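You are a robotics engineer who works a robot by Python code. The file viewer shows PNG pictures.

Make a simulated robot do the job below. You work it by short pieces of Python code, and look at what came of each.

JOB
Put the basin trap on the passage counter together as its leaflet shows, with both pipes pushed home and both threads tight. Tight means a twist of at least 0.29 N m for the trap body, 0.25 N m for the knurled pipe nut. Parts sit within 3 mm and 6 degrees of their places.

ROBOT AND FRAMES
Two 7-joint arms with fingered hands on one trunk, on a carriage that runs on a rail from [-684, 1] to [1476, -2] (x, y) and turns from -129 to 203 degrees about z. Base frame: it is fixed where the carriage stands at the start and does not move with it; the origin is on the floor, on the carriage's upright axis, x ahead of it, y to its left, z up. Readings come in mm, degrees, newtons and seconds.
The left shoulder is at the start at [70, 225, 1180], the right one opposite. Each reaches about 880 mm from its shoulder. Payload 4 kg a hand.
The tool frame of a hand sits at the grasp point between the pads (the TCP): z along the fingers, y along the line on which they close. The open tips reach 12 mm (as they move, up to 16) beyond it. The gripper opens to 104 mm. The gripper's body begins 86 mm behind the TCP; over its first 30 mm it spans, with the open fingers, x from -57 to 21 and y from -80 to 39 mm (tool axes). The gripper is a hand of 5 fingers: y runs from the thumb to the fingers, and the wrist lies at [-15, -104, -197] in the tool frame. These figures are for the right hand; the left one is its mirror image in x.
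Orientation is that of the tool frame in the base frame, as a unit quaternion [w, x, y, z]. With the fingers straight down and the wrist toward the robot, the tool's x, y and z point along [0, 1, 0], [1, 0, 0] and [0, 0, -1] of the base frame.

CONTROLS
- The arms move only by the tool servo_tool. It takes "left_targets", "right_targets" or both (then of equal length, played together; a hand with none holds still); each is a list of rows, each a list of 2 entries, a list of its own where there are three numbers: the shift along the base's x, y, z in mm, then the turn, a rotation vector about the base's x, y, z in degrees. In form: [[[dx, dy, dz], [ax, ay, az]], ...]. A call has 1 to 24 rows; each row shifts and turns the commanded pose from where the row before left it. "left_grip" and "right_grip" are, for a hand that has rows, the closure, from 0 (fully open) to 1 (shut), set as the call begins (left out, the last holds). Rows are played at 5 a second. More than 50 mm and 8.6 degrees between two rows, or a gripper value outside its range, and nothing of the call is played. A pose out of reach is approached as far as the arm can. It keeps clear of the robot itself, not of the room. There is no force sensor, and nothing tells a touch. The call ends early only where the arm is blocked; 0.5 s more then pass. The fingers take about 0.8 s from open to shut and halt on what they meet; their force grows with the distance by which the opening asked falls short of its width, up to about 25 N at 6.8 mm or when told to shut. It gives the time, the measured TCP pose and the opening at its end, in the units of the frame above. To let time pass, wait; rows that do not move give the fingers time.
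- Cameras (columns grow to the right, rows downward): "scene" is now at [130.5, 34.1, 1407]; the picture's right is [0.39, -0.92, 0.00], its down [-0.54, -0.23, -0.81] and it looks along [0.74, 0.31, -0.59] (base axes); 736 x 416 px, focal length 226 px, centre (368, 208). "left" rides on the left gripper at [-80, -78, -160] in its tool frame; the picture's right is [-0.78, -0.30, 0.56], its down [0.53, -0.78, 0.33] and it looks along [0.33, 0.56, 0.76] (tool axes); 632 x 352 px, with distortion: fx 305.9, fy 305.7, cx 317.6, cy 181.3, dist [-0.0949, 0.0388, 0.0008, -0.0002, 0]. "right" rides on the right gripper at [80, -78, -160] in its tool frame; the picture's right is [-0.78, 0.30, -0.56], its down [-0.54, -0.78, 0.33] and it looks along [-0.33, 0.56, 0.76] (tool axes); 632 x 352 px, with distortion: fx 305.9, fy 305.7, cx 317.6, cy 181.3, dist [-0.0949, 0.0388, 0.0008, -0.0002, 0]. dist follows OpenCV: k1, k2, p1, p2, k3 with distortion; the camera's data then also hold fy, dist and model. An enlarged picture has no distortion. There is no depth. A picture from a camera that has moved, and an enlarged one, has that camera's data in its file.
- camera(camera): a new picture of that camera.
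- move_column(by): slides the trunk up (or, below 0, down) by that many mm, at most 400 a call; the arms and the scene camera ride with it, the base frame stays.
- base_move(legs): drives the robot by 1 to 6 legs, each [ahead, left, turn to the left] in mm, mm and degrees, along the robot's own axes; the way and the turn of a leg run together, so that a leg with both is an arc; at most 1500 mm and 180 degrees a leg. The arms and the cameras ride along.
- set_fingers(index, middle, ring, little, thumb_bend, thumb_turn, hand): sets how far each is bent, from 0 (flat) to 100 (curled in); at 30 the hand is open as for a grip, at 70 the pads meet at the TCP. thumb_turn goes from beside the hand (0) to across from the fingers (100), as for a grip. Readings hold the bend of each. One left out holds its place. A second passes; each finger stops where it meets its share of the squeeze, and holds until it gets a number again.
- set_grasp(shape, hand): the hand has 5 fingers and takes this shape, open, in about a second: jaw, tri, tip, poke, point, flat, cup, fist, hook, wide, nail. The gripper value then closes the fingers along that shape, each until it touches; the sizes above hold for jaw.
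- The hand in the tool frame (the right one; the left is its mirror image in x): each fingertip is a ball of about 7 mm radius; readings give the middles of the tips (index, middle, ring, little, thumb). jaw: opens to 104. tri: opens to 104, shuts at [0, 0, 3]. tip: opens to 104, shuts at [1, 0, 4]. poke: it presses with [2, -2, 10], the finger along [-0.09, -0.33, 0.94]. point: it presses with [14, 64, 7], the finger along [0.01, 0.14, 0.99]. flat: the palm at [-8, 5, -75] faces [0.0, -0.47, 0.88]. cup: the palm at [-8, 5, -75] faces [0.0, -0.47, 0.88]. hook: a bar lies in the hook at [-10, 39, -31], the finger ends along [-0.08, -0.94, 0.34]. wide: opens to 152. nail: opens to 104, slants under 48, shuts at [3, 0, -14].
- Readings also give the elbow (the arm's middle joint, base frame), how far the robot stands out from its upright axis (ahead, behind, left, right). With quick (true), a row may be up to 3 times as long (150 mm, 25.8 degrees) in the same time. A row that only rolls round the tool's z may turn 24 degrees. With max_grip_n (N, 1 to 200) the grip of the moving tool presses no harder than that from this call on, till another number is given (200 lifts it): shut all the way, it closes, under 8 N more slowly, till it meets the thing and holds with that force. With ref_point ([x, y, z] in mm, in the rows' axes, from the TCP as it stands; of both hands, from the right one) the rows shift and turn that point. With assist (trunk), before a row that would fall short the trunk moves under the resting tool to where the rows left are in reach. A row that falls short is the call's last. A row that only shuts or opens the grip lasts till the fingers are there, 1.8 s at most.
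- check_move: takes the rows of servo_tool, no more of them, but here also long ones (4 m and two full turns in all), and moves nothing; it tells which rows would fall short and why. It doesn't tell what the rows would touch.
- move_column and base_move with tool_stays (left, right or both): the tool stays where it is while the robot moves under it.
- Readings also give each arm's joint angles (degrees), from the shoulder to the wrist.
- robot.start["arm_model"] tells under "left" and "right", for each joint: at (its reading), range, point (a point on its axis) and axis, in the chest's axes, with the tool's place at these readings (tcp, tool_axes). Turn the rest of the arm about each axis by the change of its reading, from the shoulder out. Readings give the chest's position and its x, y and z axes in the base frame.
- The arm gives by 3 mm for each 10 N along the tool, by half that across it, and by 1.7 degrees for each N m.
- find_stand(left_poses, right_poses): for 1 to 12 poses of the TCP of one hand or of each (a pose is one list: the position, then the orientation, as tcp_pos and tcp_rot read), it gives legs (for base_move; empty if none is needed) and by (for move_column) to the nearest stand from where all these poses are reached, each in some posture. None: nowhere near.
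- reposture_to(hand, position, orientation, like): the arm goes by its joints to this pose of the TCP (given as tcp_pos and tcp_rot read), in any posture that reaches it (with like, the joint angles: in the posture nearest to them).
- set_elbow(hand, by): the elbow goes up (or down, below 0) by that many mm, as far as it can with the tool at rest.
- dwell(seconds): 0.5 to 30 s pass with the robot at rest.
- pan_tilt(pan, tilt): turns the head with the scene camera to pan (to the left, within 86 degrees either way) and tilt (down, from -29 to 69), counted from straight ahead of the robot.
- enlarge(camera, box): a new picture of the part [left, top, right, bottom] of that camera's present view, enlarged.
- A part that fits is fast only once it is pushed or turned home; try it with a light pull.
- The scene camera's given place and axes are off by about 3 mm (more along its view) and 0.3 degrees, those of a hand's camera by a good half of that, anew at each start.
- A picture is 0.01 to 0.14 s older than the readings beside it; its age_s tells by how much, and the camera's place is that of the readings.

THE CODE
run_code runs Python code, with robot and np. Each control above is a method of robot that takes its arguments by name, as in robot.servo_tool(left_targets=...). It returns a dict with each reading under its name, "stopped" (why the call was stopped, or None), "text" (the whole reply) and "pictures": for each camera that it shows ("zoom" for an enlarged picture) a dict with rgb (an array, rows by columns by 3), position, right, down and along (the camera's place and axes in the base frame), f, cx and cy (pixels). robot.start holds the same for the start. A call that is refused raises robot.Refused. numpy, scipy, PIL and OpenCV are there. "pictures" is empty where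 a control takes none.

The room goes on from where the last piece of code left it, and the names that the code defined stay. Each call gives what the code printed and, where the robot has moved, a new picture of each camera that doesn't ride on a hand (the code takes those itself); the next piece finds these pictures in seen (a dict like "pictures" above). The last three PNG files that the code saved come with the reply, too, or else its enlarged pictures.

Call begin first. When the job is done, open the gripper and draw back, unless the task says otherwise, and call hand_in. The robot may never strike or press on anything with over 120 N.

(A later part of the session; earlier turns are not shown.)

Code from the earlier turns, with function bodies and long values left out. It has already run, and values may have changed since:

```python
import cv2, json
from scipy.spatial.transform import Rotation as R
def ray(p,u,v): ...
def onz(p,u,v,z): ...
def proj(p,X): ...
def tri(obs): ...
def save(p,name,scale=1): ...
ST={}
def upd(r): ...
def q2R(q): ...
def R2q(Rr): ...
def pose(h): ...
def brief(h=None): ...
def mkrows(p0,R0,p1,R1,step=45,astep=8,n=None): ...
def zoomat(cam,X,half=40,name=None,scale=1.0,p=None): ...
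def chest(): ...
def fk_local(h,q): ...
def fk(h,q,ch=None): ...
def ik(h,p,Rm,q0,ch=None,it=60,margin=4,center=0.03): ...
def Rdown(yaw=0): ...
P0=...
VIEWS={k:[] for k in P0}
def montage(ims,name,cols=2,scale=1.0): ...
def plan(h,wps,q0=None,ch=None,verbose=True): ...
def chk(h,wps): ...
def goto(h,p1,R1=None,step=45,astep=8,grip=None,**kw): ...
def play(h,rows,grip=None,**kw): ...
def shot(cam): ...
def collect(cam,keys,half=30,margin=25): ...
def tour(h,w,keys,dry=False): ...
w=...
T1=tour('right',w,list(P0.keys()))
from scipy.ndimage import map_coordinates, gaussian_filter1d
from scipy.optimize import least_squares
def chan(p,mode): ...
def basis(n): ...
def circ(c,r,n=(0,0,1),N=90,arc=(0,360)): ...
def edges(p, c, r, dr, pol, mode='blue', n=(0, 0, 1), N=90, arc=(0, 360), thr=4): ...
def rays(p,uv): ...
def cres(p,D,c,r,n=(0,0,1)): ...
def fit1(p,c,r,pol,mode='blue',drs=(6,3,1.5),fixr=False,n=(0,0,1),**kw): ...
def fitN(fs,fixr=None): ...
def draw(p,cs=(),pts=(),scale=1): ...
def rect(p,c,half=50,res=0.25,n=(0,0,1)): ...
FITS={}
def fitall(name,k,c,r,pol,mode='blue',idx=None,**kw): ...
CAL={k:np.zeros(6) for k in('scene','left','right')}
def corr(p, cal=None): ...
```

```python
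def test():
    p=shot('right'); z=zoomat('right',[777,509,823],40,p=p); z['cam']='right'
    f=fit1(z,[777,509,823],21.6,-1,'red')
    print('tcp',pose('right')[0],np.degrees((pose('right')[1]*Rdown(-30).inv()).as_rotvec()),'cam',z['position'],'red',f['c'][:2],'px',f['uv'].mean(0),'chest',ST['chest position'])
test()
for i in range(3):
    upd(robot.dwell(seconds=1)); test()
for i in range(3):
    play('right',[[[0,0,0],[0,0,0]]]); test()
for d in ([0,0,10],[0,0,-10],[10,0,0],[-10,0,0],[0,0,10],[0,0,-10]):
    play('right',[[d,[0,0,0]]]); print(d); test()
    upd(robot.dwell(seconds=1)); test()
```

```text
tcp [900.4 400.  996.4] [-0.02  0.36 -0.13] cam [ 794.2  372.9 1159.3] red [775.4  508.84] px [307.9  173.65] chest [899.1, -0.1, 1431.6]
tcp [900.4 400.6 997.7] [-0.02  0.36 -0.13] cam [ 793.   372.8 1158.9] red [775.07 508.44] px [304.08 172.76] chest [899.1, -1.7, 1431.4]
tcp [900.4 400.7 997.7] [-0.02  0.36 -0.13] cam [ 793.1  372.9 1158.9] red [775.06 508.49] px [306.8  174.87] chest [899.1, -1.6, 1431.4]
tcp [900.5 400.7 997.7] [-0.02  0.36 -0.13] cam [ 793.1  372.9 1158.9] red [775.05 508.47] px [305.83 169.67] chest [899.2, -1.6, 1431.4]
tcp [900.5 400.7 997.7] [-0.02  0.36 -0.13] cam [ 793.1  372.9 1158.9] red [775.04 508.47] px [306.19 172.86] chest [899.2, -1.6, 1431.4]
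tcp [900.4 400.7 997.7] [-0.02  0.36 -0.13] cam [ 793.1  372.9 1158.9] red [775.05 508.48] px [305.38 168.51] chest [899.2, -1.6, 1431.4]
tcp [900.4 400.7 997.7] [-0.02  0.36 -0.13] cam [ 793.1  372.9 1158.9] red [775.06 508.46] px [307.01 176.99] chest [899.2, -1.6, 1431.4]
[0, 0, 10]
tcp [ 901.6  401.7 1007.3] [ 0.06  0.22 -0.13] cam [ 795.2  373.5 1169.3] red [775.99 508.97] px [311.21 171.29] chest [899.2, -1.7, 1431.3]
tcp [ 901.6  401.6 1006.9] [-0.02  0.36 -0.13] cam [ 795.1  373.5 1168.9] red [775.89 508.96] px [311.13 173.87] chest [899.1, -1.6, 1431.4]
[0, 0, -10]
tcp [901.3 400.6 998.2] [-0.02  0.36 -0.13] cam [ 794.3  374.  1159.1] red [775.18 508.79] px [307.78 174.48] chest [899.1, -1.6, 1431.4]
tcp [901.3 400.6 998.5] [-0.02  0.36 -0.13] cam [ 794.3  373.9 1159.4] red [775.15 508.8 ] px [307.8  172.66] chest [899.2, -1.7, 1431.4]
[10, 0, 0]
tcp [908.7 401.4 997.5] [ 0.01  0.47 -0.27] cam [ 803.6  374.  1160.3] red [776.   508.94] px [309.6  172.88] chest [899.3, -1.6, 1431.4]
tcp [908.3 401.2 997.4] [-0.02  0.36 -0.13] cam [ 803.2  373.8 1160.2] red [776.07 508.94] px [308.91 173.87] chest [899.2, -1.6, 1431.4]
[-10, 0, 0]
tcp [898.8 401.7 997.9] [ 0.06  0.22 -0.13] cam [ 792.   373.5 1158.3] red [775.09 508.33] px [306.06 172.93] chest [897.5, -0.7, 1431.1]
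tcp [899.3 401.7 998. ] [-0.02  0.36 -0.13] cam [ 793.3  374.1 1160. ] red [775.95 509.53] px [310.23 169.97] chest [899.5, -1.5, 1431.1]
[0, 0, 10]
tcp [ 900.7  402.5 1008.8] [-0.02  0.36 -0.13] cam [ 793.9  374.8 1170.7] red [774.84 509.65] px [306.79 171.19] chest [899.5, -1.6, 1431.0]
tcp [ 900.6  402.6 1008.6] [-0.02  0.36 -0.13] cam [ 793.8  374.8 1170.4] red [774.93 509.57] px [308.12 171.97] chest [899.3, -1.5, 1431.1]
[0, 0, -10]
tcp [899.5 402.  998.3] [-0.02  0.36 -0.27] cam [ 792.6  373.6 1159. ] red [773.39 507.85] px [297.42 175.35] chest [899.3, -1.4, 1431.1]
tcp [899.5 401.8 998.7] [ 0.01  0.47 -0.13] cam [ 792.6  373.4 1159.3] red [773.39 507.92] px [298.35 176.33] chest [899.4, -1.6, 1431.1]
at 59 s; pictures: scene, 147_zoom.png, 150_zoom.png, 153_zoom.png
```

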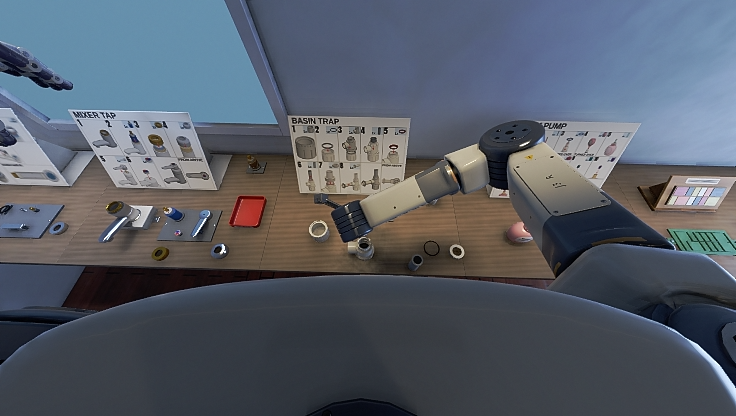

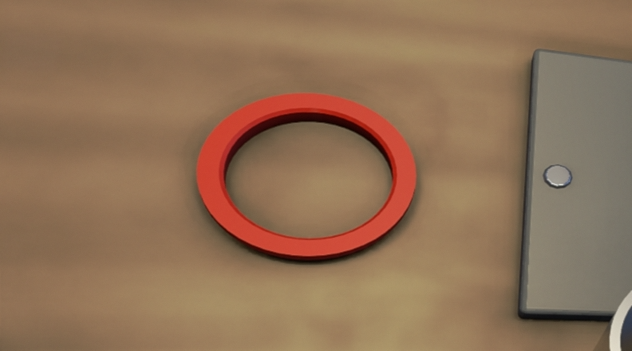

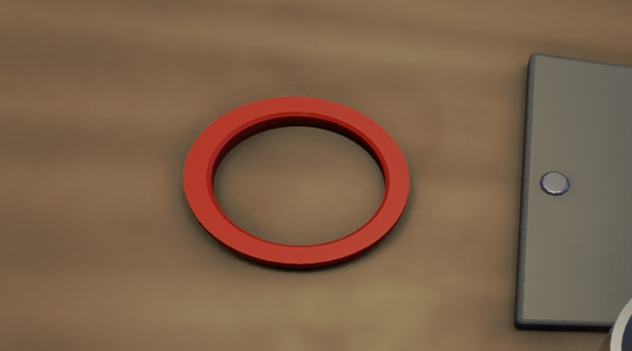

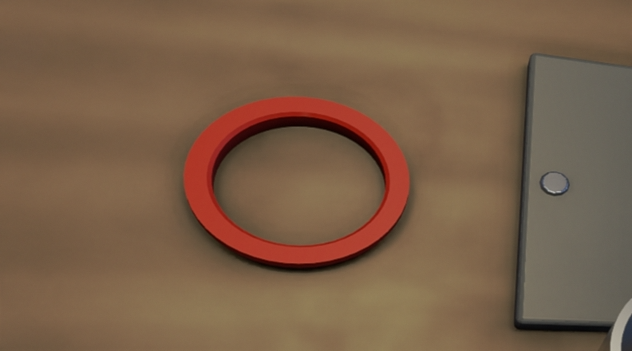

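```python
CMD={}
def rebase(h=None):
    for hh in ([h] if h else ['left','right']): CMD[hh]=pose(hh)
def play(h,rows,grip=None,**kw):
    r=None
    for i in range(0,len(rows),24):
        a={h+'_targets':rows[i:i+24]}
        if grip is not None: a[h+'_grip']=grip
        r=upd(robot.servo_tool(**a,**kw))
        short=[l for l in r['text'].split('\n') if 'short' in l or 'blocked' in l]
        if r['stopped'] or short:
            print('!!',r['stopped'],short); r['bad']=True; rebase(h); break
        p,Rr=CMD[h]
        for d,a_ in rows[i:i+24]:
            p=p+np.array(d); Rr=R.from_rotvec(np.radians(a_))*Rr
        CMD[h]=(p,Rr)
    return r
def goto(h,p1,R1=None,step=45,astep=8,grip=None,**kw):
    p0,R0=CMD[h]
    if R1 is None: R1=R0
    if p1 is None: p1=p0
    return play(h,mkrows(p0,R0,p1,R1,step,astep),grip,**kw)
def mv(h,d,step=45,grip=None,**kw): return goto(h,CMD[h][0]+np.array(d,float),None,step,grip=grip,**kw)
def err(h):
    p,Rr=pose(h); return p-CMD[h][0], np.degrees((Rr*CMD[h][1].inv()).as_rotvec())
rebase()
mv('right',[0,0,50])
r=upd(robot.base_move(legs=[[0,-250,-1.8]])); print(r['stopped'],ST['robot x, y, heading']); upd(robot.dwell(seconds=1)); rebase(); brief()
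P0.update(cup=[717,416,860],red=[777,509,823],inlet=[848,446,870],body=[882,356,870],dip=[1050,308,865],oring=[1125,378,818],nut=[1208,362,830],outlet=[1136,555,890])
w=[([1160,400,1000],Rdown(0)),([1180,380,990],Rdown(50)),([1100,350,980],Rdown(20)),([1130,350,980],Rdown(-50)),([1230,420,1010],Rdown(10))]
chk('right',w); plan('right',w)
```

```text
None [1148.5, -1.8, 90.7]
left pos [ 660.8  389.5 1393.7] x [-1.   -0.01 -0.  ] y [-0.01  1.    0.  ] z [ 0.  0. -1.] w 103.5 J [-9.0, 76.5, 52.2, 115.4, 83.9, -98.8, 14.7]
right pos [1158.7  399.5 1047.4] x [-0.85  0.52  0.01] y [ 0.52  0.85 -0.  ] z [-0.01 -0.   -1.  ] w 103.9 J [73.4, 10.7, -110.4, 114.2, -138.2, 105.4, -38.9]
t 62.8 stopped None
right hand would fall short: row 2, 3 (row 2: joint 5 at its end (1 is at the shoulder); short by 17.0 mm and 27.0 degrees; another posture of the arm reaches the last pose; with assist the robot looks for a place from which the rows are in reach)
right fingertips at the last pose, as now bent (base frame): [[1213.0, 476.0, 1008.0], [1229.0, 480.0, 1007.0], [1246.0, 483.0, 1011.0], [1261.0, 484.0, 1030.0], [1239.0, 362.0, 1008.0]]
[1160  400 1000] err 0.0 [  79.   13. -127.  117. -154.   81.  -54.] [1432.  397. 1360.]
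[1180  380  990] err 64.3 [  39.   41.  -82.  119. -156.   54. -145.] [1578.  245. 1225.]
[1100  350  980] err 69.9 [  78.    4. -132.  115. -160.   74.  -59.] [1378.  400. 1351.]
[1130  350  980] err 0.0 [  76.   -8. -126.  101. -119.   97.   -9.] [1308.  391. 1341.]
[1230  420 1010] err 1.1 [  94.   19. -143.  122. -160.   63.  -52.] [1469.  396. 1440.]
at 63 s; pictures: scene
```

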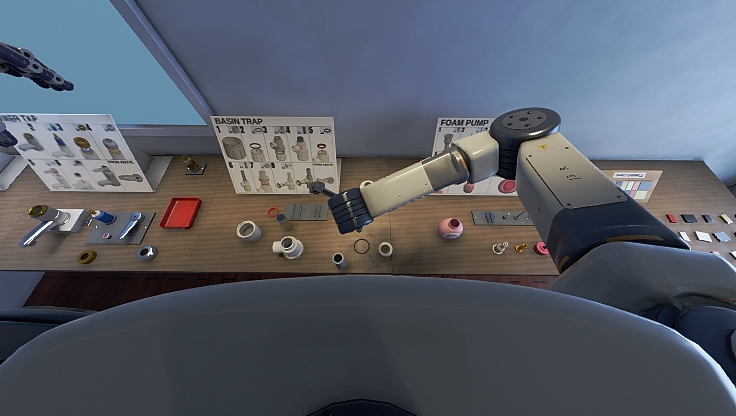

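```python
def flip(q):
    q=np.array(q,float); q[4]+=180 if q[4]<0 else -180; q[5]*=-1; q[6]+=180 if q[6]<0 else -180; return q
c,C=chest()
qf=flip(ST['right_joint angles']); print(qf)
for cz in (1430,1330):
  ch=(np.array([c[0],c[1],cz]),C)
  for X in ([1120,380,830],[1120,416,930]):
    q=qf.copy(); print(cz,X)
    for yaw in range(-30,241,30):
        q,e,ea,el=ik('right',np.array(X,float),Rdown(yaw),q,ch,it=40)
        print('  ',yaw,round(e,1),round(ea,1),q.round(0),el.round(0))
```

```text
[  73.4   10.7 -110.4  114.2   41.8 -105.4  141.1]
1430 [1120, 380, 830]
   -30 0.0 0.0 [ 19.   4. -77.  77. -16. -88. 107.] [1375.  184. 1109.]
   0 0.0 0.0 [ 10.  10. -66.  86. -23. -67.  74.] [1414.  134. 1098.]
   30 0.0 0.0 [ 13.  18. -66.  89.  -7. -49.  45.] [1458.  150. 1110.]
   60 0.0 0.0 [ 22.  23. -73.  86.  25. -36.   6.] [1484.  199. 1135.]
   90 0.0 0.0 [ 30.  21. -76.  78.  64. -40. -46.] [1475.  238. 1152.]
   120 0.0 0.0 [ 32.  13. -70.  66.  77. -61. -85.] [1430.  255. 1150.]
   150 0.0 0.0 [  38.    4.  -73.   52.   78.  -77. -111.] [1374.  284. 1165.]
   180 0.0 0.0 [  42.   -6.  -79.   38.   74.  -89. -136.] [1314.  298. 1184.]
   210 0.0 0.0 [  44.  -14.  -87.   31.   66.  -95. -158.] [1270.  294. 1195.]
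   240 16.7 3.8 [  52.  -14. -117.   41.   79.  -90. -168.] [1267.  321. 1225.]
1430 [1120, 416, 930]
   -30 0.0 0.0 [  34.    8.  -83.   92.   -0. -102.  108.] [1395.  261. 1149.]
   0 0.0 0.0 [ 22.  14. -70. 100. -10. -82.  73.] [1436.  201. 1122.]
   30 0.0 0.0 [ 23.  22. -68. 103.   5. -63.  44.] [1478.  204. 1135.]
   60 0.0 0.0 [ 30.  26. -71.  99.  33. -50.   8.] [1504.  236. 1163.]
   90 0.0 0.0 [ 37.  25. -72.  90.  65. -51. -37.] [1495.  268. 1182.]
   120 0.0 0.0 [ 42.  18. -71.  78.  81. -68. -74.] [1456.  294. 1188.]
   150 0.0 0.0 [  48.    9.  -76.   65.   87.  -83. -101.] [1406.  324. 1206.]
   180 0.0 0.0 [  53.    1.  -83.   55.   86.  -95. -126.] [1353.  343. 1227.]
   210 0.0 0.0 [  56.   -6.  -93.   51.   82. -102. -148.] [1313.  348. 1243.]
   240 0.0 0.0 [  60.   -9. -104.   56.   77. -103. -167.] [1297.  354. 1258.]
1330 [1120, 380, 830]
   -30 0.0 0.0 [  30.    8.  -84.   96.   -4. -106.  109.] [1398.  241. 1036.]
   0 0.0 0.0 [ 16.  14. -70. 104. -15. -84.  72.] [1437.  170. 1011.]
   30 0.0 0.0 [ 18.  22. -67. 108.  -0. -65.  44.] [1482.  175. 1025.]
   60 0.0 0.0 [ 26.  27. -70. 105.  27. -52.  11.] [1511.  213. 1054.]
   90 0.0 0.0 [ 34.  27. -73.  97.  59. -51. -32.] [1508.  252. 1076.]
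   120 0.0 0.0 [ 39.  21. -73.  86.  78. -66. -69.] [1473.  281. 1083.]
   150 0.0 0.0 [ 46.  13. -78.  74.  86. -81. -95.] [1426.  314. 1099.]
   180 0.0 0.0 [  52.    4.  -86.   65.   87.  -93. -119.] [1375.  338. 1120.]
   210 0.0 0.0 [  56.   -3.  -96.   61.   84. -100. -141.] [1333.  349. 1138.]
   240 0.0 0.0 [  60.   -7. -106.   64.   79. -103. -160.] [1309.  355. 1155.]
1330 [1120, 416, 930]
   -30 0.0 0.0 [  58.    8.  -97.  105.   27. -111.  125.] [1398.  358. 1150.]
   0 0.0 0.0 [ 46.  18. -85. 114.  10. -97.  87.] [1454.  308. 1101.]
   30 0.0 0.0 [ 41.  26. -78. 117.  16. -76.  55.] [1500.  282. 1096.]
   60 0.0 0.0 [ 44.  30. -76. 113.  39. -59.  19.] [1525.  286. 1116.]
   90 0.0 0.0 [ 48.  29. -74. 104.  68. -57. -25.] [1519.  303. 1130.]
   120 0.0 0.0 [ 51.  23. -73.  92.  87. -71. -61.] [1483.  325. 1134.]
   150 0.0 0.0 [ 57.  15. -78.  80.  95. -86. -89.] [1436.  354. 1153.]
   180 0.0 0.0 [  63.    6.  -86.   71.   98.  -98. -114.] [1386.  374. 1178.]
   210 0.0 0.0 [  68.   -1.  -95.   68.   96. -106. -137.] [1345.  384. 1202.]
   240 0.0 0.0 [  73.   -5. -104.   72.   90. -107. -159.] [1320.  390. 1226.]
at 63 s; pictures: none, as the robot has not moved
```

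```python
r=goto('right',[1130,420,1170],Rdown(0)); brief('right')
q,e,ea,el=ik('right',np.array([1130,420,1170.]),Rdown(50),[45,28,-75,120,40,-70,20]); print(q,e,ea,el)
if not r.get('bad'):
    r=upd(robot.reposture_to(hand='right',position=[1130,420,1170],orientation=R2q(Rdown(50)),like=q.tolist())); print(r['stopped']); brief('right'); print(ST['right_elbow'])
    CMD['right']=(np.array([1130,420,1170.]),Rdown(50)); print(err('right'))
```

```text
right pos [1128.5  421.  1170.2] x [-1.   -0.01 -0.  ] y [-0.01  1.    0.  ] z [-0.  0. -1.] w 103.9 J [94.0, 15.7, -105.5, 125.0, -129.7, 90.2, -66.0]
t 64.2 stopped None
[ 64.53  32.07 -75.77 125.73  48.81 -73.6   40.5 ] 3.639754730461873e-13 3.208032293529133e-14 [1533.43  343.17 1304.76]
None
right pos [1130.1  421.3 1170.5] x [-0.64 -0.77 -0.  ] y [-0.77  0.64  0.  ] z [-0.  0. -1.] w 104.0 J [64.5, 32.4, -76.4, 125.7, 48.2, -72.7, 40.6]
t 68.7 stopped None
[1535.4, 345.4, 1311.5]
(array([0.1, 1.3, 0.5]), array([0.21, 0.1 , 0.05]))
at 69 s; pictures: scene
```

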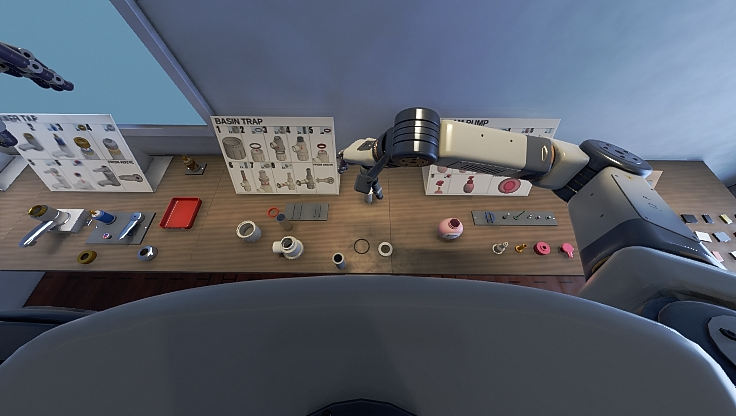

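```python
ps=shot('scene')
for k in P0:
    z=zoomat('scene',P0[k],34,p=ps); z['cam']='scene'; VIEWS[k].append(z)
w=[([1200,420,1010],Rdown(0)),([1230,390,990],Rdown(60)),([1150,380,970],Rdown(100)),([1130,350,960],Rdown(30)),([1110,380,970],Rdown(150)),([1000,400,980],Rdown(100)),([1140,380,990],Rdown(-15))]
chk('right',w); plan('right',w)
```

```text
every row is in reach
right fingertips at the last pose, as now bent (base frame): [[1149.0, 436.0, 986.0], [1166.0, 433.0, 985.0], [1183.0, 429.0, 989.0], [1196.0, 423.0, 1008.0], [1125.0, 322.0, 988.0]]
[1200  420 1010] err 0.0 [ 29.  29. -70. 120.   2. -90.  73.] [1521.  228. 1169.]
[1230  390  990] err 0.0 [ 31.  48. -68. 118.  41. -48.   7.] [1610.  204. 1228.]
[1150  380  970] err 0.0 [ 38.  31. -71. 101.  70. -58. -44.] [1531.  261. 1198.]
[1130  350  960] err 0.0 [  7.  21. -59. 117.  -4. -71.  36.] [1478.  123. 1112.]
[1110  380  970] err 0.0 [ 49.  13. -78.  79.  88. -82. -90.] [1429.  328. 1215.]
[1000  400  980] err 0.0 [ 43.   8. -74.  84.  64. -60. -36.] [1395.  306. 1187.]
[1140  380  990] err 0.0 [  1.   3. -52. 112. -31. -94.  60.] [1372.   91. 1092.]
at 69 s; pictures: scene, 169_zoom.png, 170_zoom.png, 171_zoom.png
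```

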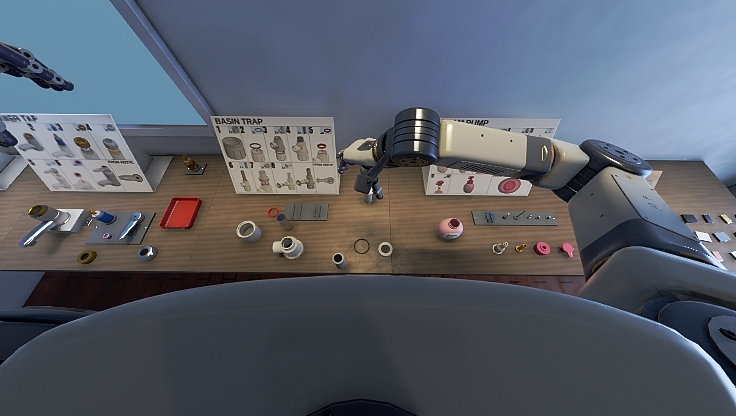

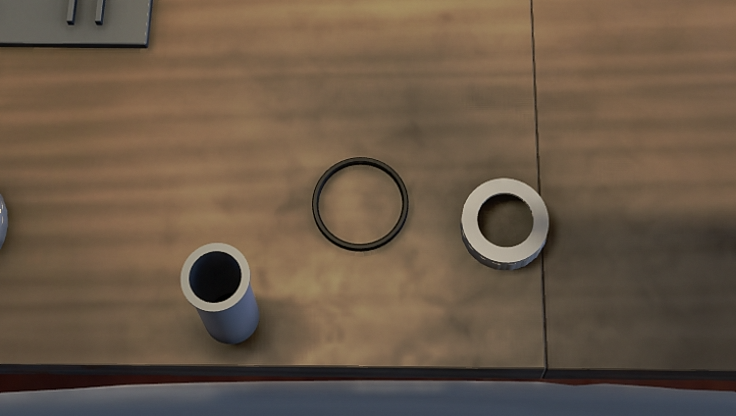

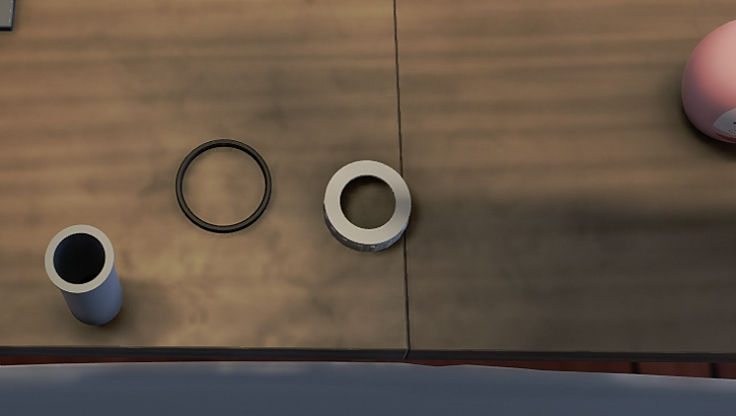

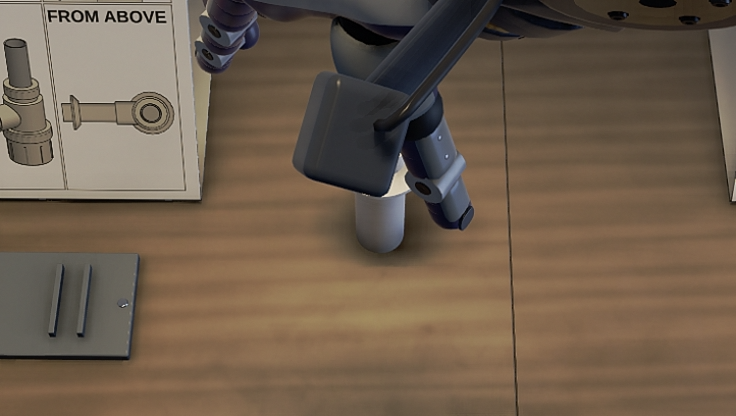

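```python
T2=tour('right',w,list(P0.keys())); montage(T2,'a.png',3,0.9); print(err('right'))
montage([rect(v,[1125,378,819],half=45,res=0.3) for v in VIEWS['oring']]+[rect(v,[1208,362,835],half=45,res=0.3) for v in VIEWS['nut']],'b.png',6)
montage([rect(v,[1050,308,900],half=45,res=0.3) for v in VIEWS['dip']]+[rect(v,[1136,555,935],half=45,res=0.3) for v in VIEWS['outlet']],'c.png',6)
```

```text
[1200.7  419.9 1011.3] ['oring', 'nut', 'outlet'] [40.8, 32.0, -82.4, 119.3, 7.8, -88.4, 83.7]
[1229.6  390.1  990.9] ['dip', 'oring', 'nut', 'outlet'] [58.5, 49.4, -101.4, 117.6, 35.9, -35.9, 28.8]
[1150.   380.5  969.1] ['cup', 'red', 'inlet', 'body', 'dip', 'oring', 'nut'] [76.1, 27.5, -121.1, 101.1, 91.1, -22.7, -34.6]
[1129.6  349.9  959.5] ['dip', 'oring', 'nut', 'outlet'] [35.8, 28.5, -90.0, 116.6, 2.5, -71.0, 65.8]
[1107.7  380.6  970. ] ['cup', 'inlet', 'body', 'dip', 'oring', 'nut'] [70.0, 11.7, -109.3, 78.6, 115.7, -61.1, -95.5]
[1000.   401.7  978.8] ['cup', 'red', 'inlet', 'body', 'dip'] [76.6, 3.4, -119.2, 82.7, 99.0, -24.4, -29.4]
[1138.8  382.1  989.8] ['oring', 'nut', 'outlet'] [39.4, 16.3, -88.7, 111.5, 3.8, -104.9, 101.8]
(array([-1.2,  2.1, -0.2]), array([-0.26, -0.2 , -0.4 ]))
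at 89 s; pictures: scene, a.png, b.png, c.png
```

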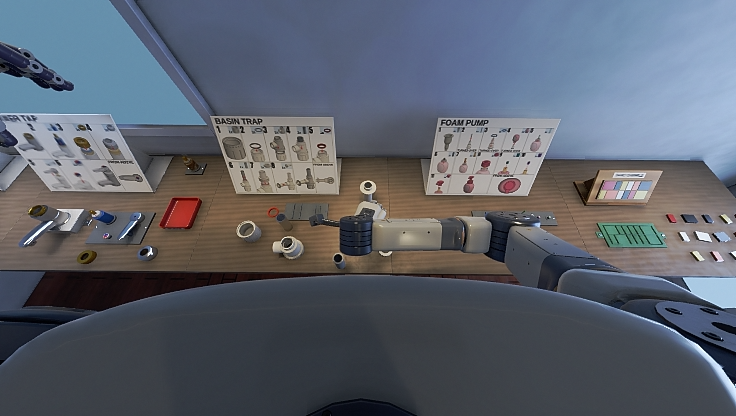

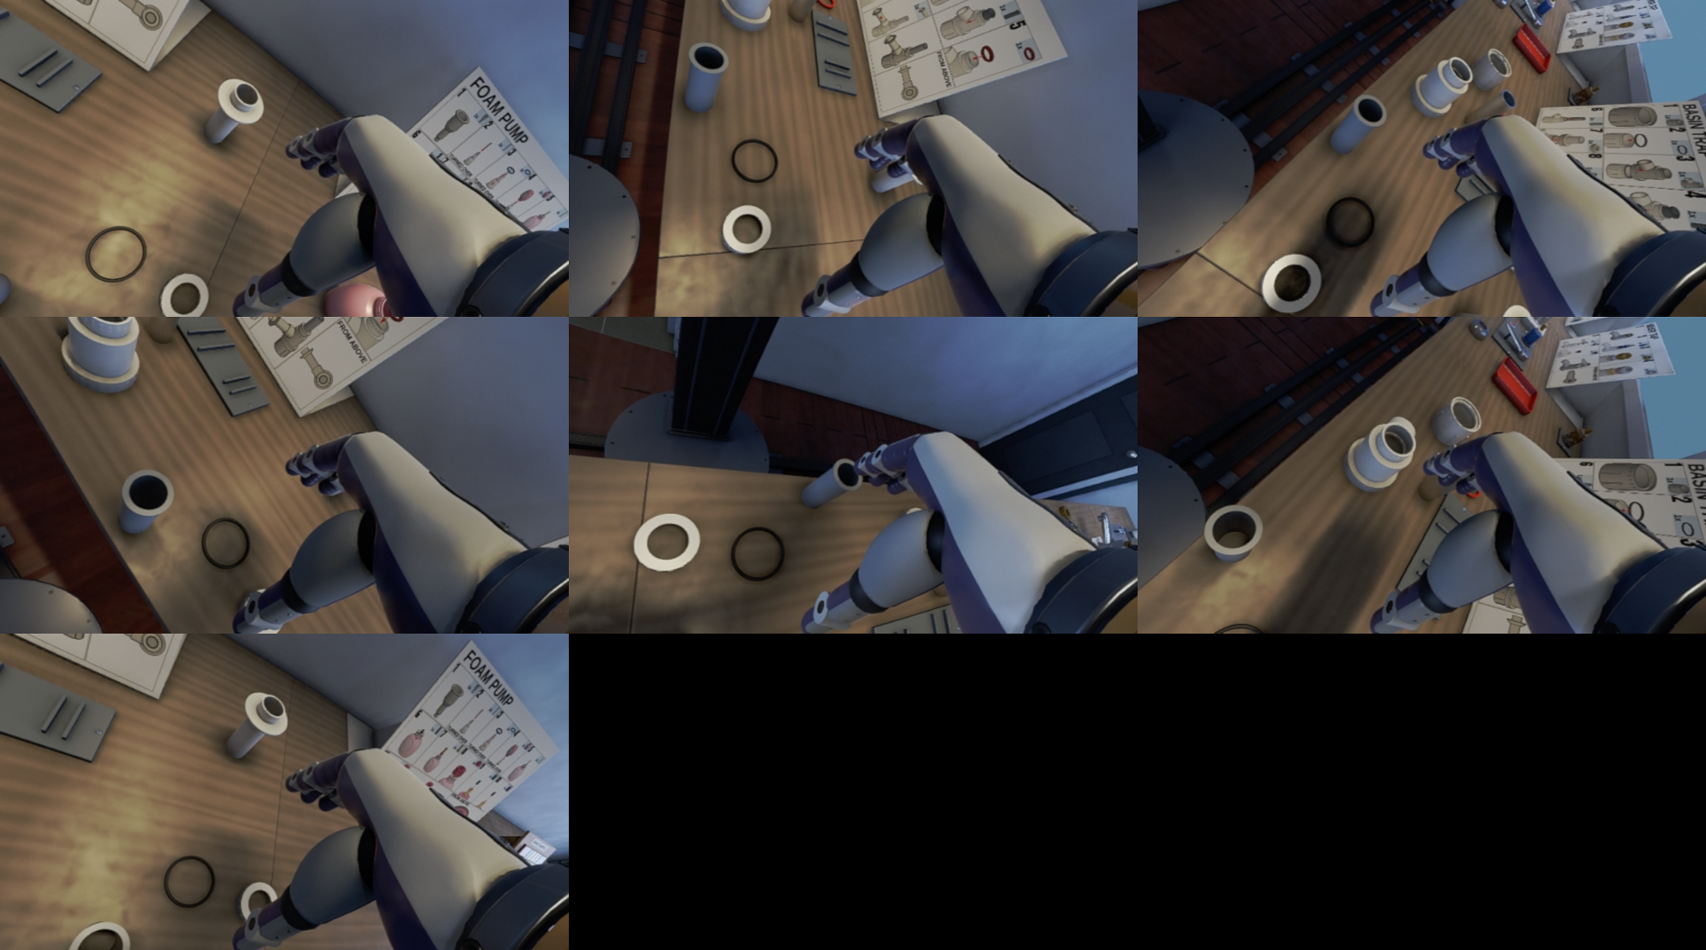

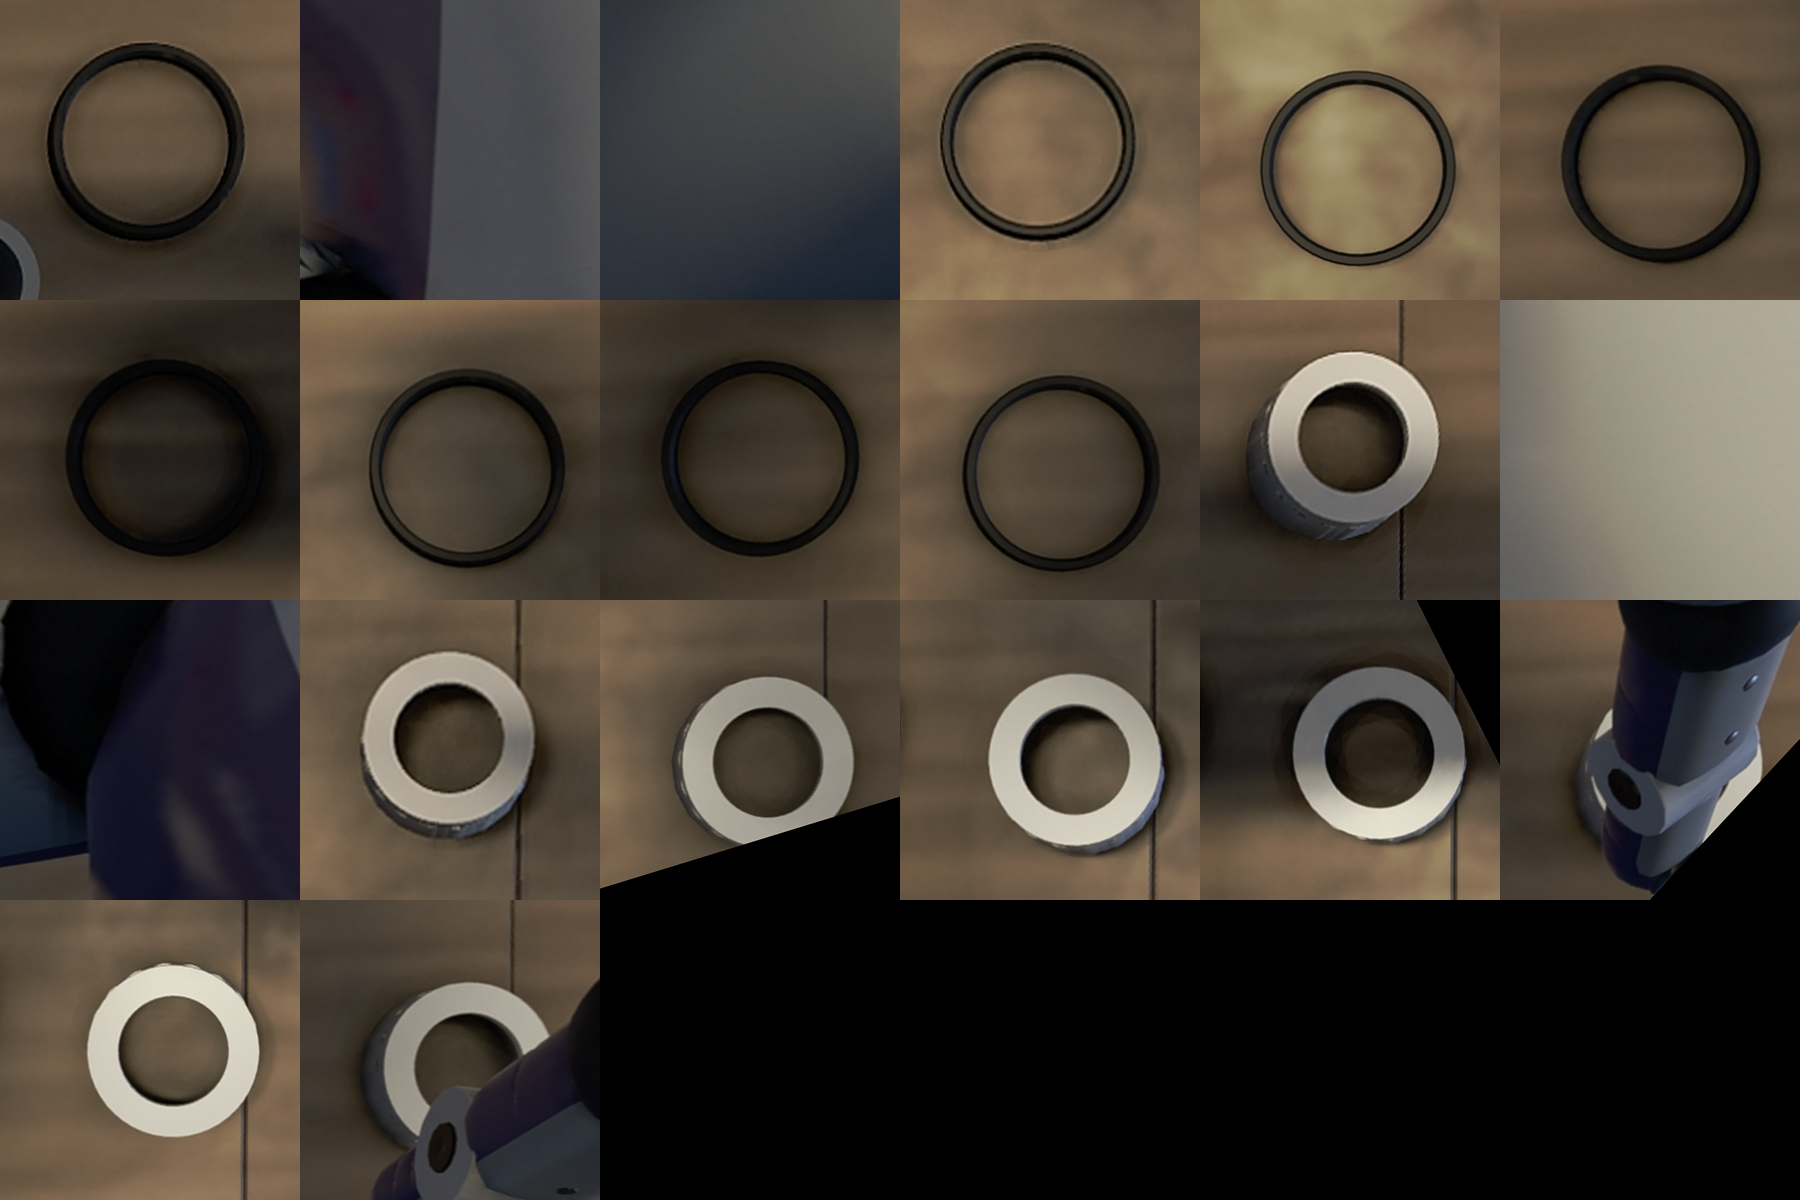

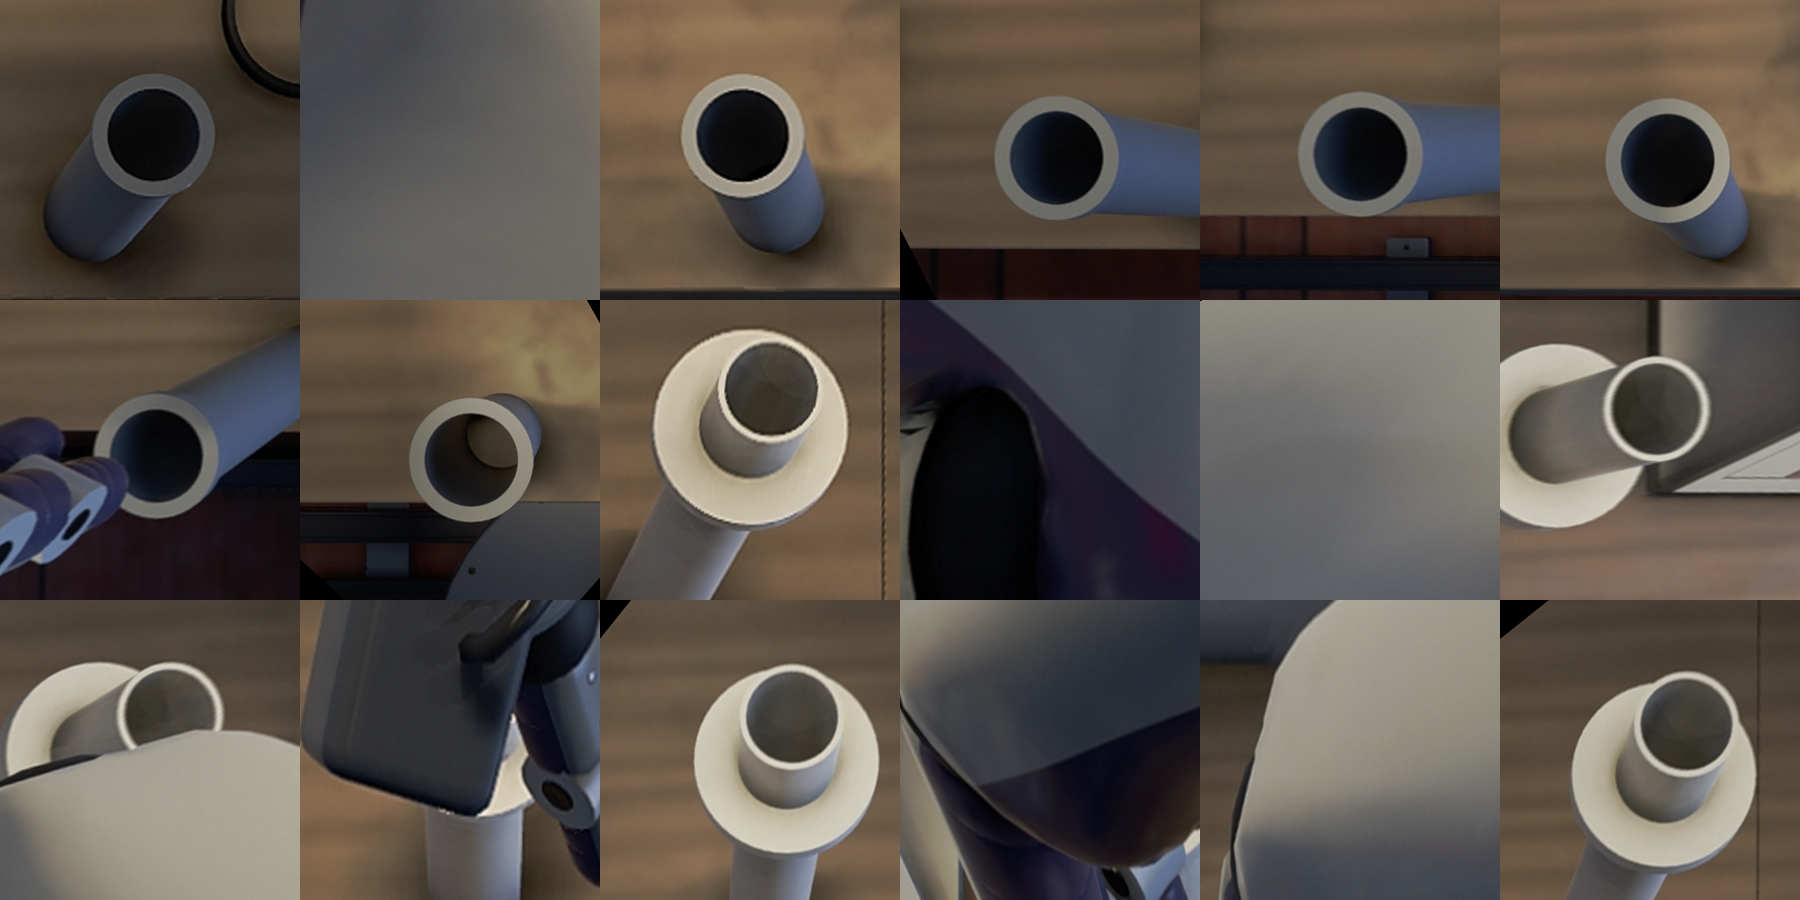

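```python
from scipy.signal import fftconvolve
def hough(p,c,r,pol,mode,search=14,n=(0,0,1),rr=(0,),cap=12):
    res=0.4;half=r+search+3
    im=rect(p,c,half,res,n); I=cv2.GaussianBlur(chan({'rgb':im},mode),(0,0),1.0)
    gy,gx=np.gradient(I); N=I.shape[0]; m=int(search/res); best=(-1e9,None)
    mag=np.hypot(gx,gy)+1e-6; s=np.minimum(mag,cap)/mag; gx=gx*s; gy=gy*s
    a=np.linspace(0,2*np.pi,120,endpoint=False)
    for dr in rr:
        acc=np.zeros((2*m+1,2*m+1))
        for t in a:
            x=int(round(N/2-0.5+(r+dr)/res*np.cos(t)));y=int(round(N/2-0.5+(r+dr)/res*np.sin(t)))
            sl=(slice(y-m,y+m+1),slice(x-m,x+m+1))
            acc+=np.maximum(0,pol*(gx[sl]*np.cos(t)+gy[sl]*np.sin(t)))
        i,j=np.unravel_index(acc.argmax(),acc.shape)
        if acc.max()>best[0]: best=(acc.max(),((j-m)*res,-(i-m)*res,dr))
    e1,e2,n=basis(n); dx,dy,dr=best[1]
    return np.array(c,float)+dx*e1+dy*e2, r+dr, best[0]/120
def find(p,c,r,pol,mode='blue',search=14,n=(0,0,1),rr=(-0.5,0,0.5),fixr=False,**kw):
    c2,r2,s=hough(p,c,r,pol,mode,search,n,(0,) if fixr else rr)
    return fit1(p,c2,r2,pol,mode,drs=(1.5,1.0),n=n,fixr=fixr,**kw)
SPEC=dict(cup=('cup',[717,416,872],32.4,-1,'blue'),red=('red',[777,509,823],21.7,-1,'red'),inlet=('inlet',[848,446,908],16.1,-1,'blue'),
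 neck=('body',[882,356,906],22,-1,'blue'),dip=('dip',[1052,306,901],18.5,-1,'r'),dipin=('dip',[1052,306,901],14,1,'r'),oring=('oring',[1128,377,819],29,1,'r'),oringin=('oring',[1128,377,819],25,-1,'r'),
 nut=('nut',[1214,360,836],25.5,-1,'blue'),nutin=('nut',[1214,360,836],16.5,1,'blue'),outtop=('outlet',[1140,558,935],15,-1,'blue'),flange=('outlet',[1140,558,915],30,-1,'blue'))
for name,(k,c,r,pol,mode) in SPEC.items():
    fs=[]
    for i,p in enumerate(VIEWS[k]):
        f=find(p,c,r,pol,mode,thr=2.5)
        if f and f['nin']>=55: fs.append(f); f['i']=i
    FITS[name]=fs
    print(name,[(f['i'],f['p']['cam'][0],f['c'][:2].round(1).tolist(),round(f['r'],1),f['nin']) for f in fs])
```

```text
cup [(0, 's', [708.7, 423.8], np.float64(32.4), 90), (1, 'r', [715.9, 414.8], np.float64(32.3), 90), (2, 'r', [717.4, 416.3], np.float64(32.4), 90), (3, 'r', [717.2, 417.0], np.float64(32.5), 90), (4, 'r', [718.4, 417.6], np.float64(32.4), 89), (5, 'r', [716.5, 416.0], np.float64(32.4), 90), (6, 's', [705.4, 423.7], np.float64(32.5), 90), (7, 'r', [711.8, 419.9], np.float64(32.6), 90), (9, 'r', [714.5, 417.8], np.float64(32.5), 90)]
red [(0, 's', [768.8, 516.7], np.float64(21.7), 90), (1, 'r', [776.4, 507.1], np.float64(21.6), 90), (2, 'r', [777.7, 509.1], np.float64(21.7), 90), (3, 'r', [778.0, 510.1], np.float64(21.7), 90), (4, 'r', [779.1, 510.4], np.float64(21.7), 90), (5, 'r', [776.6, 509.2], np.float64(21.6), 90), (6, 'r', [775.4, 508.8], np.float64(21.6), 90), (7, 's', [765.8, 516.7], np.float64(21.7), 90)]
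inlet [(0, 's', [840.2, 453.1], np.float64(15.9), 85), (1, 'r', [846.9, 444.0], np.float64(16.1), 90), (2, 'r', [848.9, 446.3], np.float64(16.7), 75), (3, 'r', [848.7, 447.4], np.float64(16.8), 75), (4, 'r', [847.3, 446.1], np.float64(16.0), 86), (5, 'r', [846.4, 445.6], np.float64(16.4), 86), (6, 's', [837.3, 453.4], np.float64(16.2), 82), (7, 'r', [844.4, 449.6], np.float64(16.3), 90)]
neck [(0, 's', [876.2, 361.5], np.float64(21.6), 83), (1, 'r', [881.4, 353.7], np.float64(21.4), 90), (2, 'r', [884.6, 355.7], np.float64(21.4), 89), (4, 'r', [880.7, 355.5], np.float64(21.4), 88), (5, 's', [874.8, 361.7], np.float64(21.6), 88), (6, 'r', [886.7, 358.2], np.float64(21.5), 90), (8, 'r', [885.8, 356.8], np.float64(21.4), 89)]
dip [(0, 's', [1050.8, 312.1], np.float64(18.4), 90), (2, 's', [1047.9, 312.0], np.float64(18.4), 90), (3, 'r', [1052.8, 305.5], np.float64(18.5), 90), (4, 'r', [1054.0, 306.8], np.float64(18.6), 90), (5, 'r', [1055.5, 304.5], np.float64(18.6), 90), (6, 'r', [1052.6, 306.6], np.float64(18.6), 80), (7, 'r', [1056.5, 305.1], np.float64(18.5), 90)]
dipin [(0, 's', [1050.8, 312.1], np.float64(13.8), 90), (2, 's', [1047.9, 312.0], np.float64(13.8), 90), (3, 'r', [1052.8, 305.5], np.float64(13.9), 90), (4, 'r', [1054.0, 306.8], np.float64(13.9), 90), (5, 'r', [1055.5, 304.5], np.float64(13.9), 90), (6, 'r', [1052.6, 306.6], np.float64(13.9), 79), (7, 'r', [1056.5, 305.1], np.float64(13.9), 90)]
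oring [(0, 's', [1123.8, 380.4], np.float64(29.7), 83), (3, 's', [1121.4, 380.4], np.float64(29.5), 90), (4, 'r', [1127.5, 372.5], np.float64(29.4), 90), (5, 'r', [1128.2, 373.7], np.float64(29.8), 85), (6, 'r', [1129.6, 375.6], np.float64(29.8), 90), (7, 'r', [1130.1, 372.5], np.float64(29.7), 90), (8, 'r', [1128.0, 375.5], np.float64(29.6), 90), (9, 'r', [1128.4, 370.9], np.float64(29.5), 90)]
oringin [(0, 's', [1123.7, 380.3], np.float64(24.8), 90), (3, 's', [1121.4, 380.2], np.float64(25.1), 90), (4, 'r', [1127.4, 372.2], np.float64(25.4), 90), (5, 'r', [1128.5, 373.6], np.float64(25.1), 90), (6, 'r', [1129.8, 375.4], np.float64(25.1), 90), (7, 'r', [1130.0, 372.2], np.float64(25.0), 90), (8, 'r', [1128.4, 375.6], np.float64(25.2), 90), (9, 'r', [1128.2, 370.7], np.float64(25.2), 90)]
nut [(0, 's', [1208.5, 365.4], np.float64(25.6), 89), (3, 's', [1207.6, 365.3], np.float64(25.7), 88), (4, 'r', [1213.2, 358.3], np.float64(25.6), 71), (5, 'r', [1215.5, 358.9], np.float64(25.7), 90), (6, 'r', [1216.8, 360.9], np.float64(25.7), 89), (8, 'r', [1215.0, 361.9], np.float64(25.7), 85), (9, 'r', [1213.3, 356.5], np.float64(25.6), 58)]
nutin [(0, 's', [1208.5, 365.3], np.float64(16.5), 90), (3, 's', [1207.7, 365.2], np.float64(16.5), 90), (4, 'r', [1213.1, 358.2], np.float64(16.4), 90), (5, 'r', [1215.6, 358.8], np.float64(16.4), 90), (6, 'r', [1217.0, 360.8], np.float64(16.3), 90), (8, 'r', [1215.0, 361.9], np.float64(16.5), 90), (9, 'r', [1213.3, 356.5], np.float64(16.5), 56)]
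outtop [(0, 's', [1142.2, 573.0], np.float64(15.8), 90), (3, 'r', [1137.9, 567.2], np.float64(15.8), 90), (4, 'r', [1142.1, 565.5], np.float64(15.8), 59), (6, 'r', [1148.6, 564.9], np.float64(15.7), 84), (9, 'r', [1147.0, 562.7], np.float64(15.7), 87)]
flange [(3, 'r', [1148.8, 570.2], np.float64(30.1), 73), (6, 'r', [1149.2, 569.6], np.float64(30.1), 82), (9, 'r', [1149.4, 568.2], np.float64(30.2), 75)]
at 89 s; pictures: none, as the robot has not moved
```

```python
def camM(p): return np.stack([p['right'],p['down'],p['along']],1).astype(float)
def bundle(FITS,names,cams=('right','scene'),verbose=True):
    keys=[];obs=[]
    for j,nm in enumerate(names):
        for f in FITS[nm]:
            p=f['p']; p=p.get('raw',p); key=(p['cam'],tuple(np.round(p['position'],0)//5))
            m=[i for i,(cc,pp) in enumerate(keys) if cc==p['cam'] and np.linalg.norm(pp-p['position'])<4]
            if m: vi=m[0]
            else: keys.append((p['cam'],np.array(p['position']))); vi=len(keys)-1
            Dc=f['D'][::max(1,len(f['D'])//12)]@camM(f['p'])
            obs.append((j,vi,p,Dc))
    nN=len(names);nV=len(keys);nC=len(cams)
    x0=np.concatenate([np.r_[np.mean([f['c'] for f in FITS[n]],0),np.mean([f['r'] for f in FITS[n]])] for n in names]+[np.zeros(6*nC+6*nV)])
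    def fun(x):
        o=x[:4*nN].reshape(-1,4);cal=x[4*nN:4*nN+6*nC].reshape(-1,6);vw=x[4*nN+6*nC:].reshape(-1,6);out=[]
        Rc=R.from_rotvec(np.radians(cal[:,3:])).as_matrix();Rv=R.from_rotvec(np.radians(vw[:,3:])).as_matrix()
        for j,vi,p,Dc in obs:
            ci=cams.index(p['cam']);M=camM(p);pos=keys[vi][1]+M@cal[ci,:3]+vw[vi,:3];D=Dc@(Rv[vi]@M@Rc[ci]).T
            t=(o[j,2]-pos[2])/D[:,2];out.append((np.linalg.norm(pos+D*t[:,None]-o[j,:3],axis=1)-o[j,3])/0.35)
        for ci,cn in enumerate(cams): out.append(cal[ci]/(np.array([3,3,5,.4,.4,.4]) if cn=='scene' else np.array([1.7,1.7,2.5,.2,.2,.2])))
        out.append((vw/np.array([.8,.8,.8,.1,.1,.1])).ravel())
        return np.concatenate(out)
    s=least_squares(fun,x0,loss='soft_l1',f_scale=2.0); x=s.x
    cov=np.linalg.inv(s.jac.T@s.jac);sd=np.sqrt(np.diag(cov))
    O={n:x[4*j:4*j+4] for j,n in enumerate(names)}
    if verbose:
        for j,n in enumerate(names): print(n,O[n],'+-',sd[4*j:4*j+4])
    cal={cn:x[4*nN+6*ci:4*nN+6*ci+6] for ci,cn in enumerate(cams)}
    if verbose:
        print(cal,sd[4*nN:4*nN+6*nC]); vw=x[4*nN+6*nC:].reshape(-1,6); print('view sd',vw.std(0),'rms',np.sqrt(np.mean(s.fun**2)))
    return O,cal
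OBJ,cal=bundle(FITS,['cup','red','inlet','neck','dip','dipin','oring','oringin','nut','nutin','outtop','flange'])
```

```text
cup [717.57 416.95 875.99  31.96] +- [0.55 0.52 2.09 0.06]
red [777.15 509.08 826.34  21.39] +- [0.5  0.52 2.14 0.05]
inlet [847.08 446.58 910.9   16.06] +- [0.4  0.4  2.07 0.05]
neck [882.34 357.35 904.94  21.48] +- [0.39 0.39 2.06 0.05]
dip [1055.01  306.14  905.93   18.18] +- [0.39 0.39 2.06 0.05]
dipin [1054.99  306.17  905.92   13.63] +- [0.39 0.39 2.06 0.04]
oring [1128.14  373.61  823.89   29.19] +- [0.4  0.41 2.11 0.06]
oringin [1128.18  373.57  823.28   24.81] +- [0.4  0.41 2.11 0.06]
nut [1213.65  359.87  837.29   25.53] +- [0.48 0.47 2.12 0.06]
nutin [1213.72  359.83  837.1    16.38] +- [0.48 0.47 2.12 0.05]
outtop [1149.76  570.74  930.31   16.  ] +- [0.48 0.57 2.12 0.06]
flange [1149.79  570.81  915.32   30.05] +- [0.5  0.57 2.12 0.08]
{'right': array([ 0.95, -1.79,  1.69,  0.02, -0.03, -0.03]), 'scene': array([ 1.71,  2.27,  1.58, -0.19,  0.33,  0.  ])} [1.16 0.78 1.57 0.07 0.06 0.07 0.99 1.3  2.02 0.09 0.09 0.1 ]
view sd [0.31 0.44 0.41 0.04 0.04 0.05] rms 0.48506955389890655
at 89 s; pictures: none, as the robot has not moved
```

```python
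CAL.update(cal); ZC=821.5
B=OBJ['neck'][:2]
def ortho_side(p,c,half=60,res=0.2,n=None):
    o=np.array(p['position']);d=o-np.array(c);d[2]=0;d/=np.linalg.norm(d)
    if n is not None: d=np.array(n,float)
    e1=np.cross([0,0,1.],d);e2=np.array([0,0,1.]);g=np.arange(-half,half,res)+res/2;X,Y=np.meshgrid(g,-g)
    uv=proj(p,np.array(c,float)+X.reshape(-1,1)*e1+Y.reshape(-1,1)*e2).reshape(len(g),len(g),2).astype(np.float32)-0.5
    return cv2.remap(p['rgb'],uv[...,0],uv[...,1],cv2.INTER_CUBIC)
cs=[([*B,ZC+83.5],21.5),([*B,ZC+68],28),([*B,ZC+13],36.5),([*B,ZC],36.5)]
montage([draw(corr(VIEWS['body'][i]),cs,scale=1.4) for i in (0,2,5,6,8,4)],'a.png',2)
```

```text
at 89 s; pictures: none, as the robot has not moved
```

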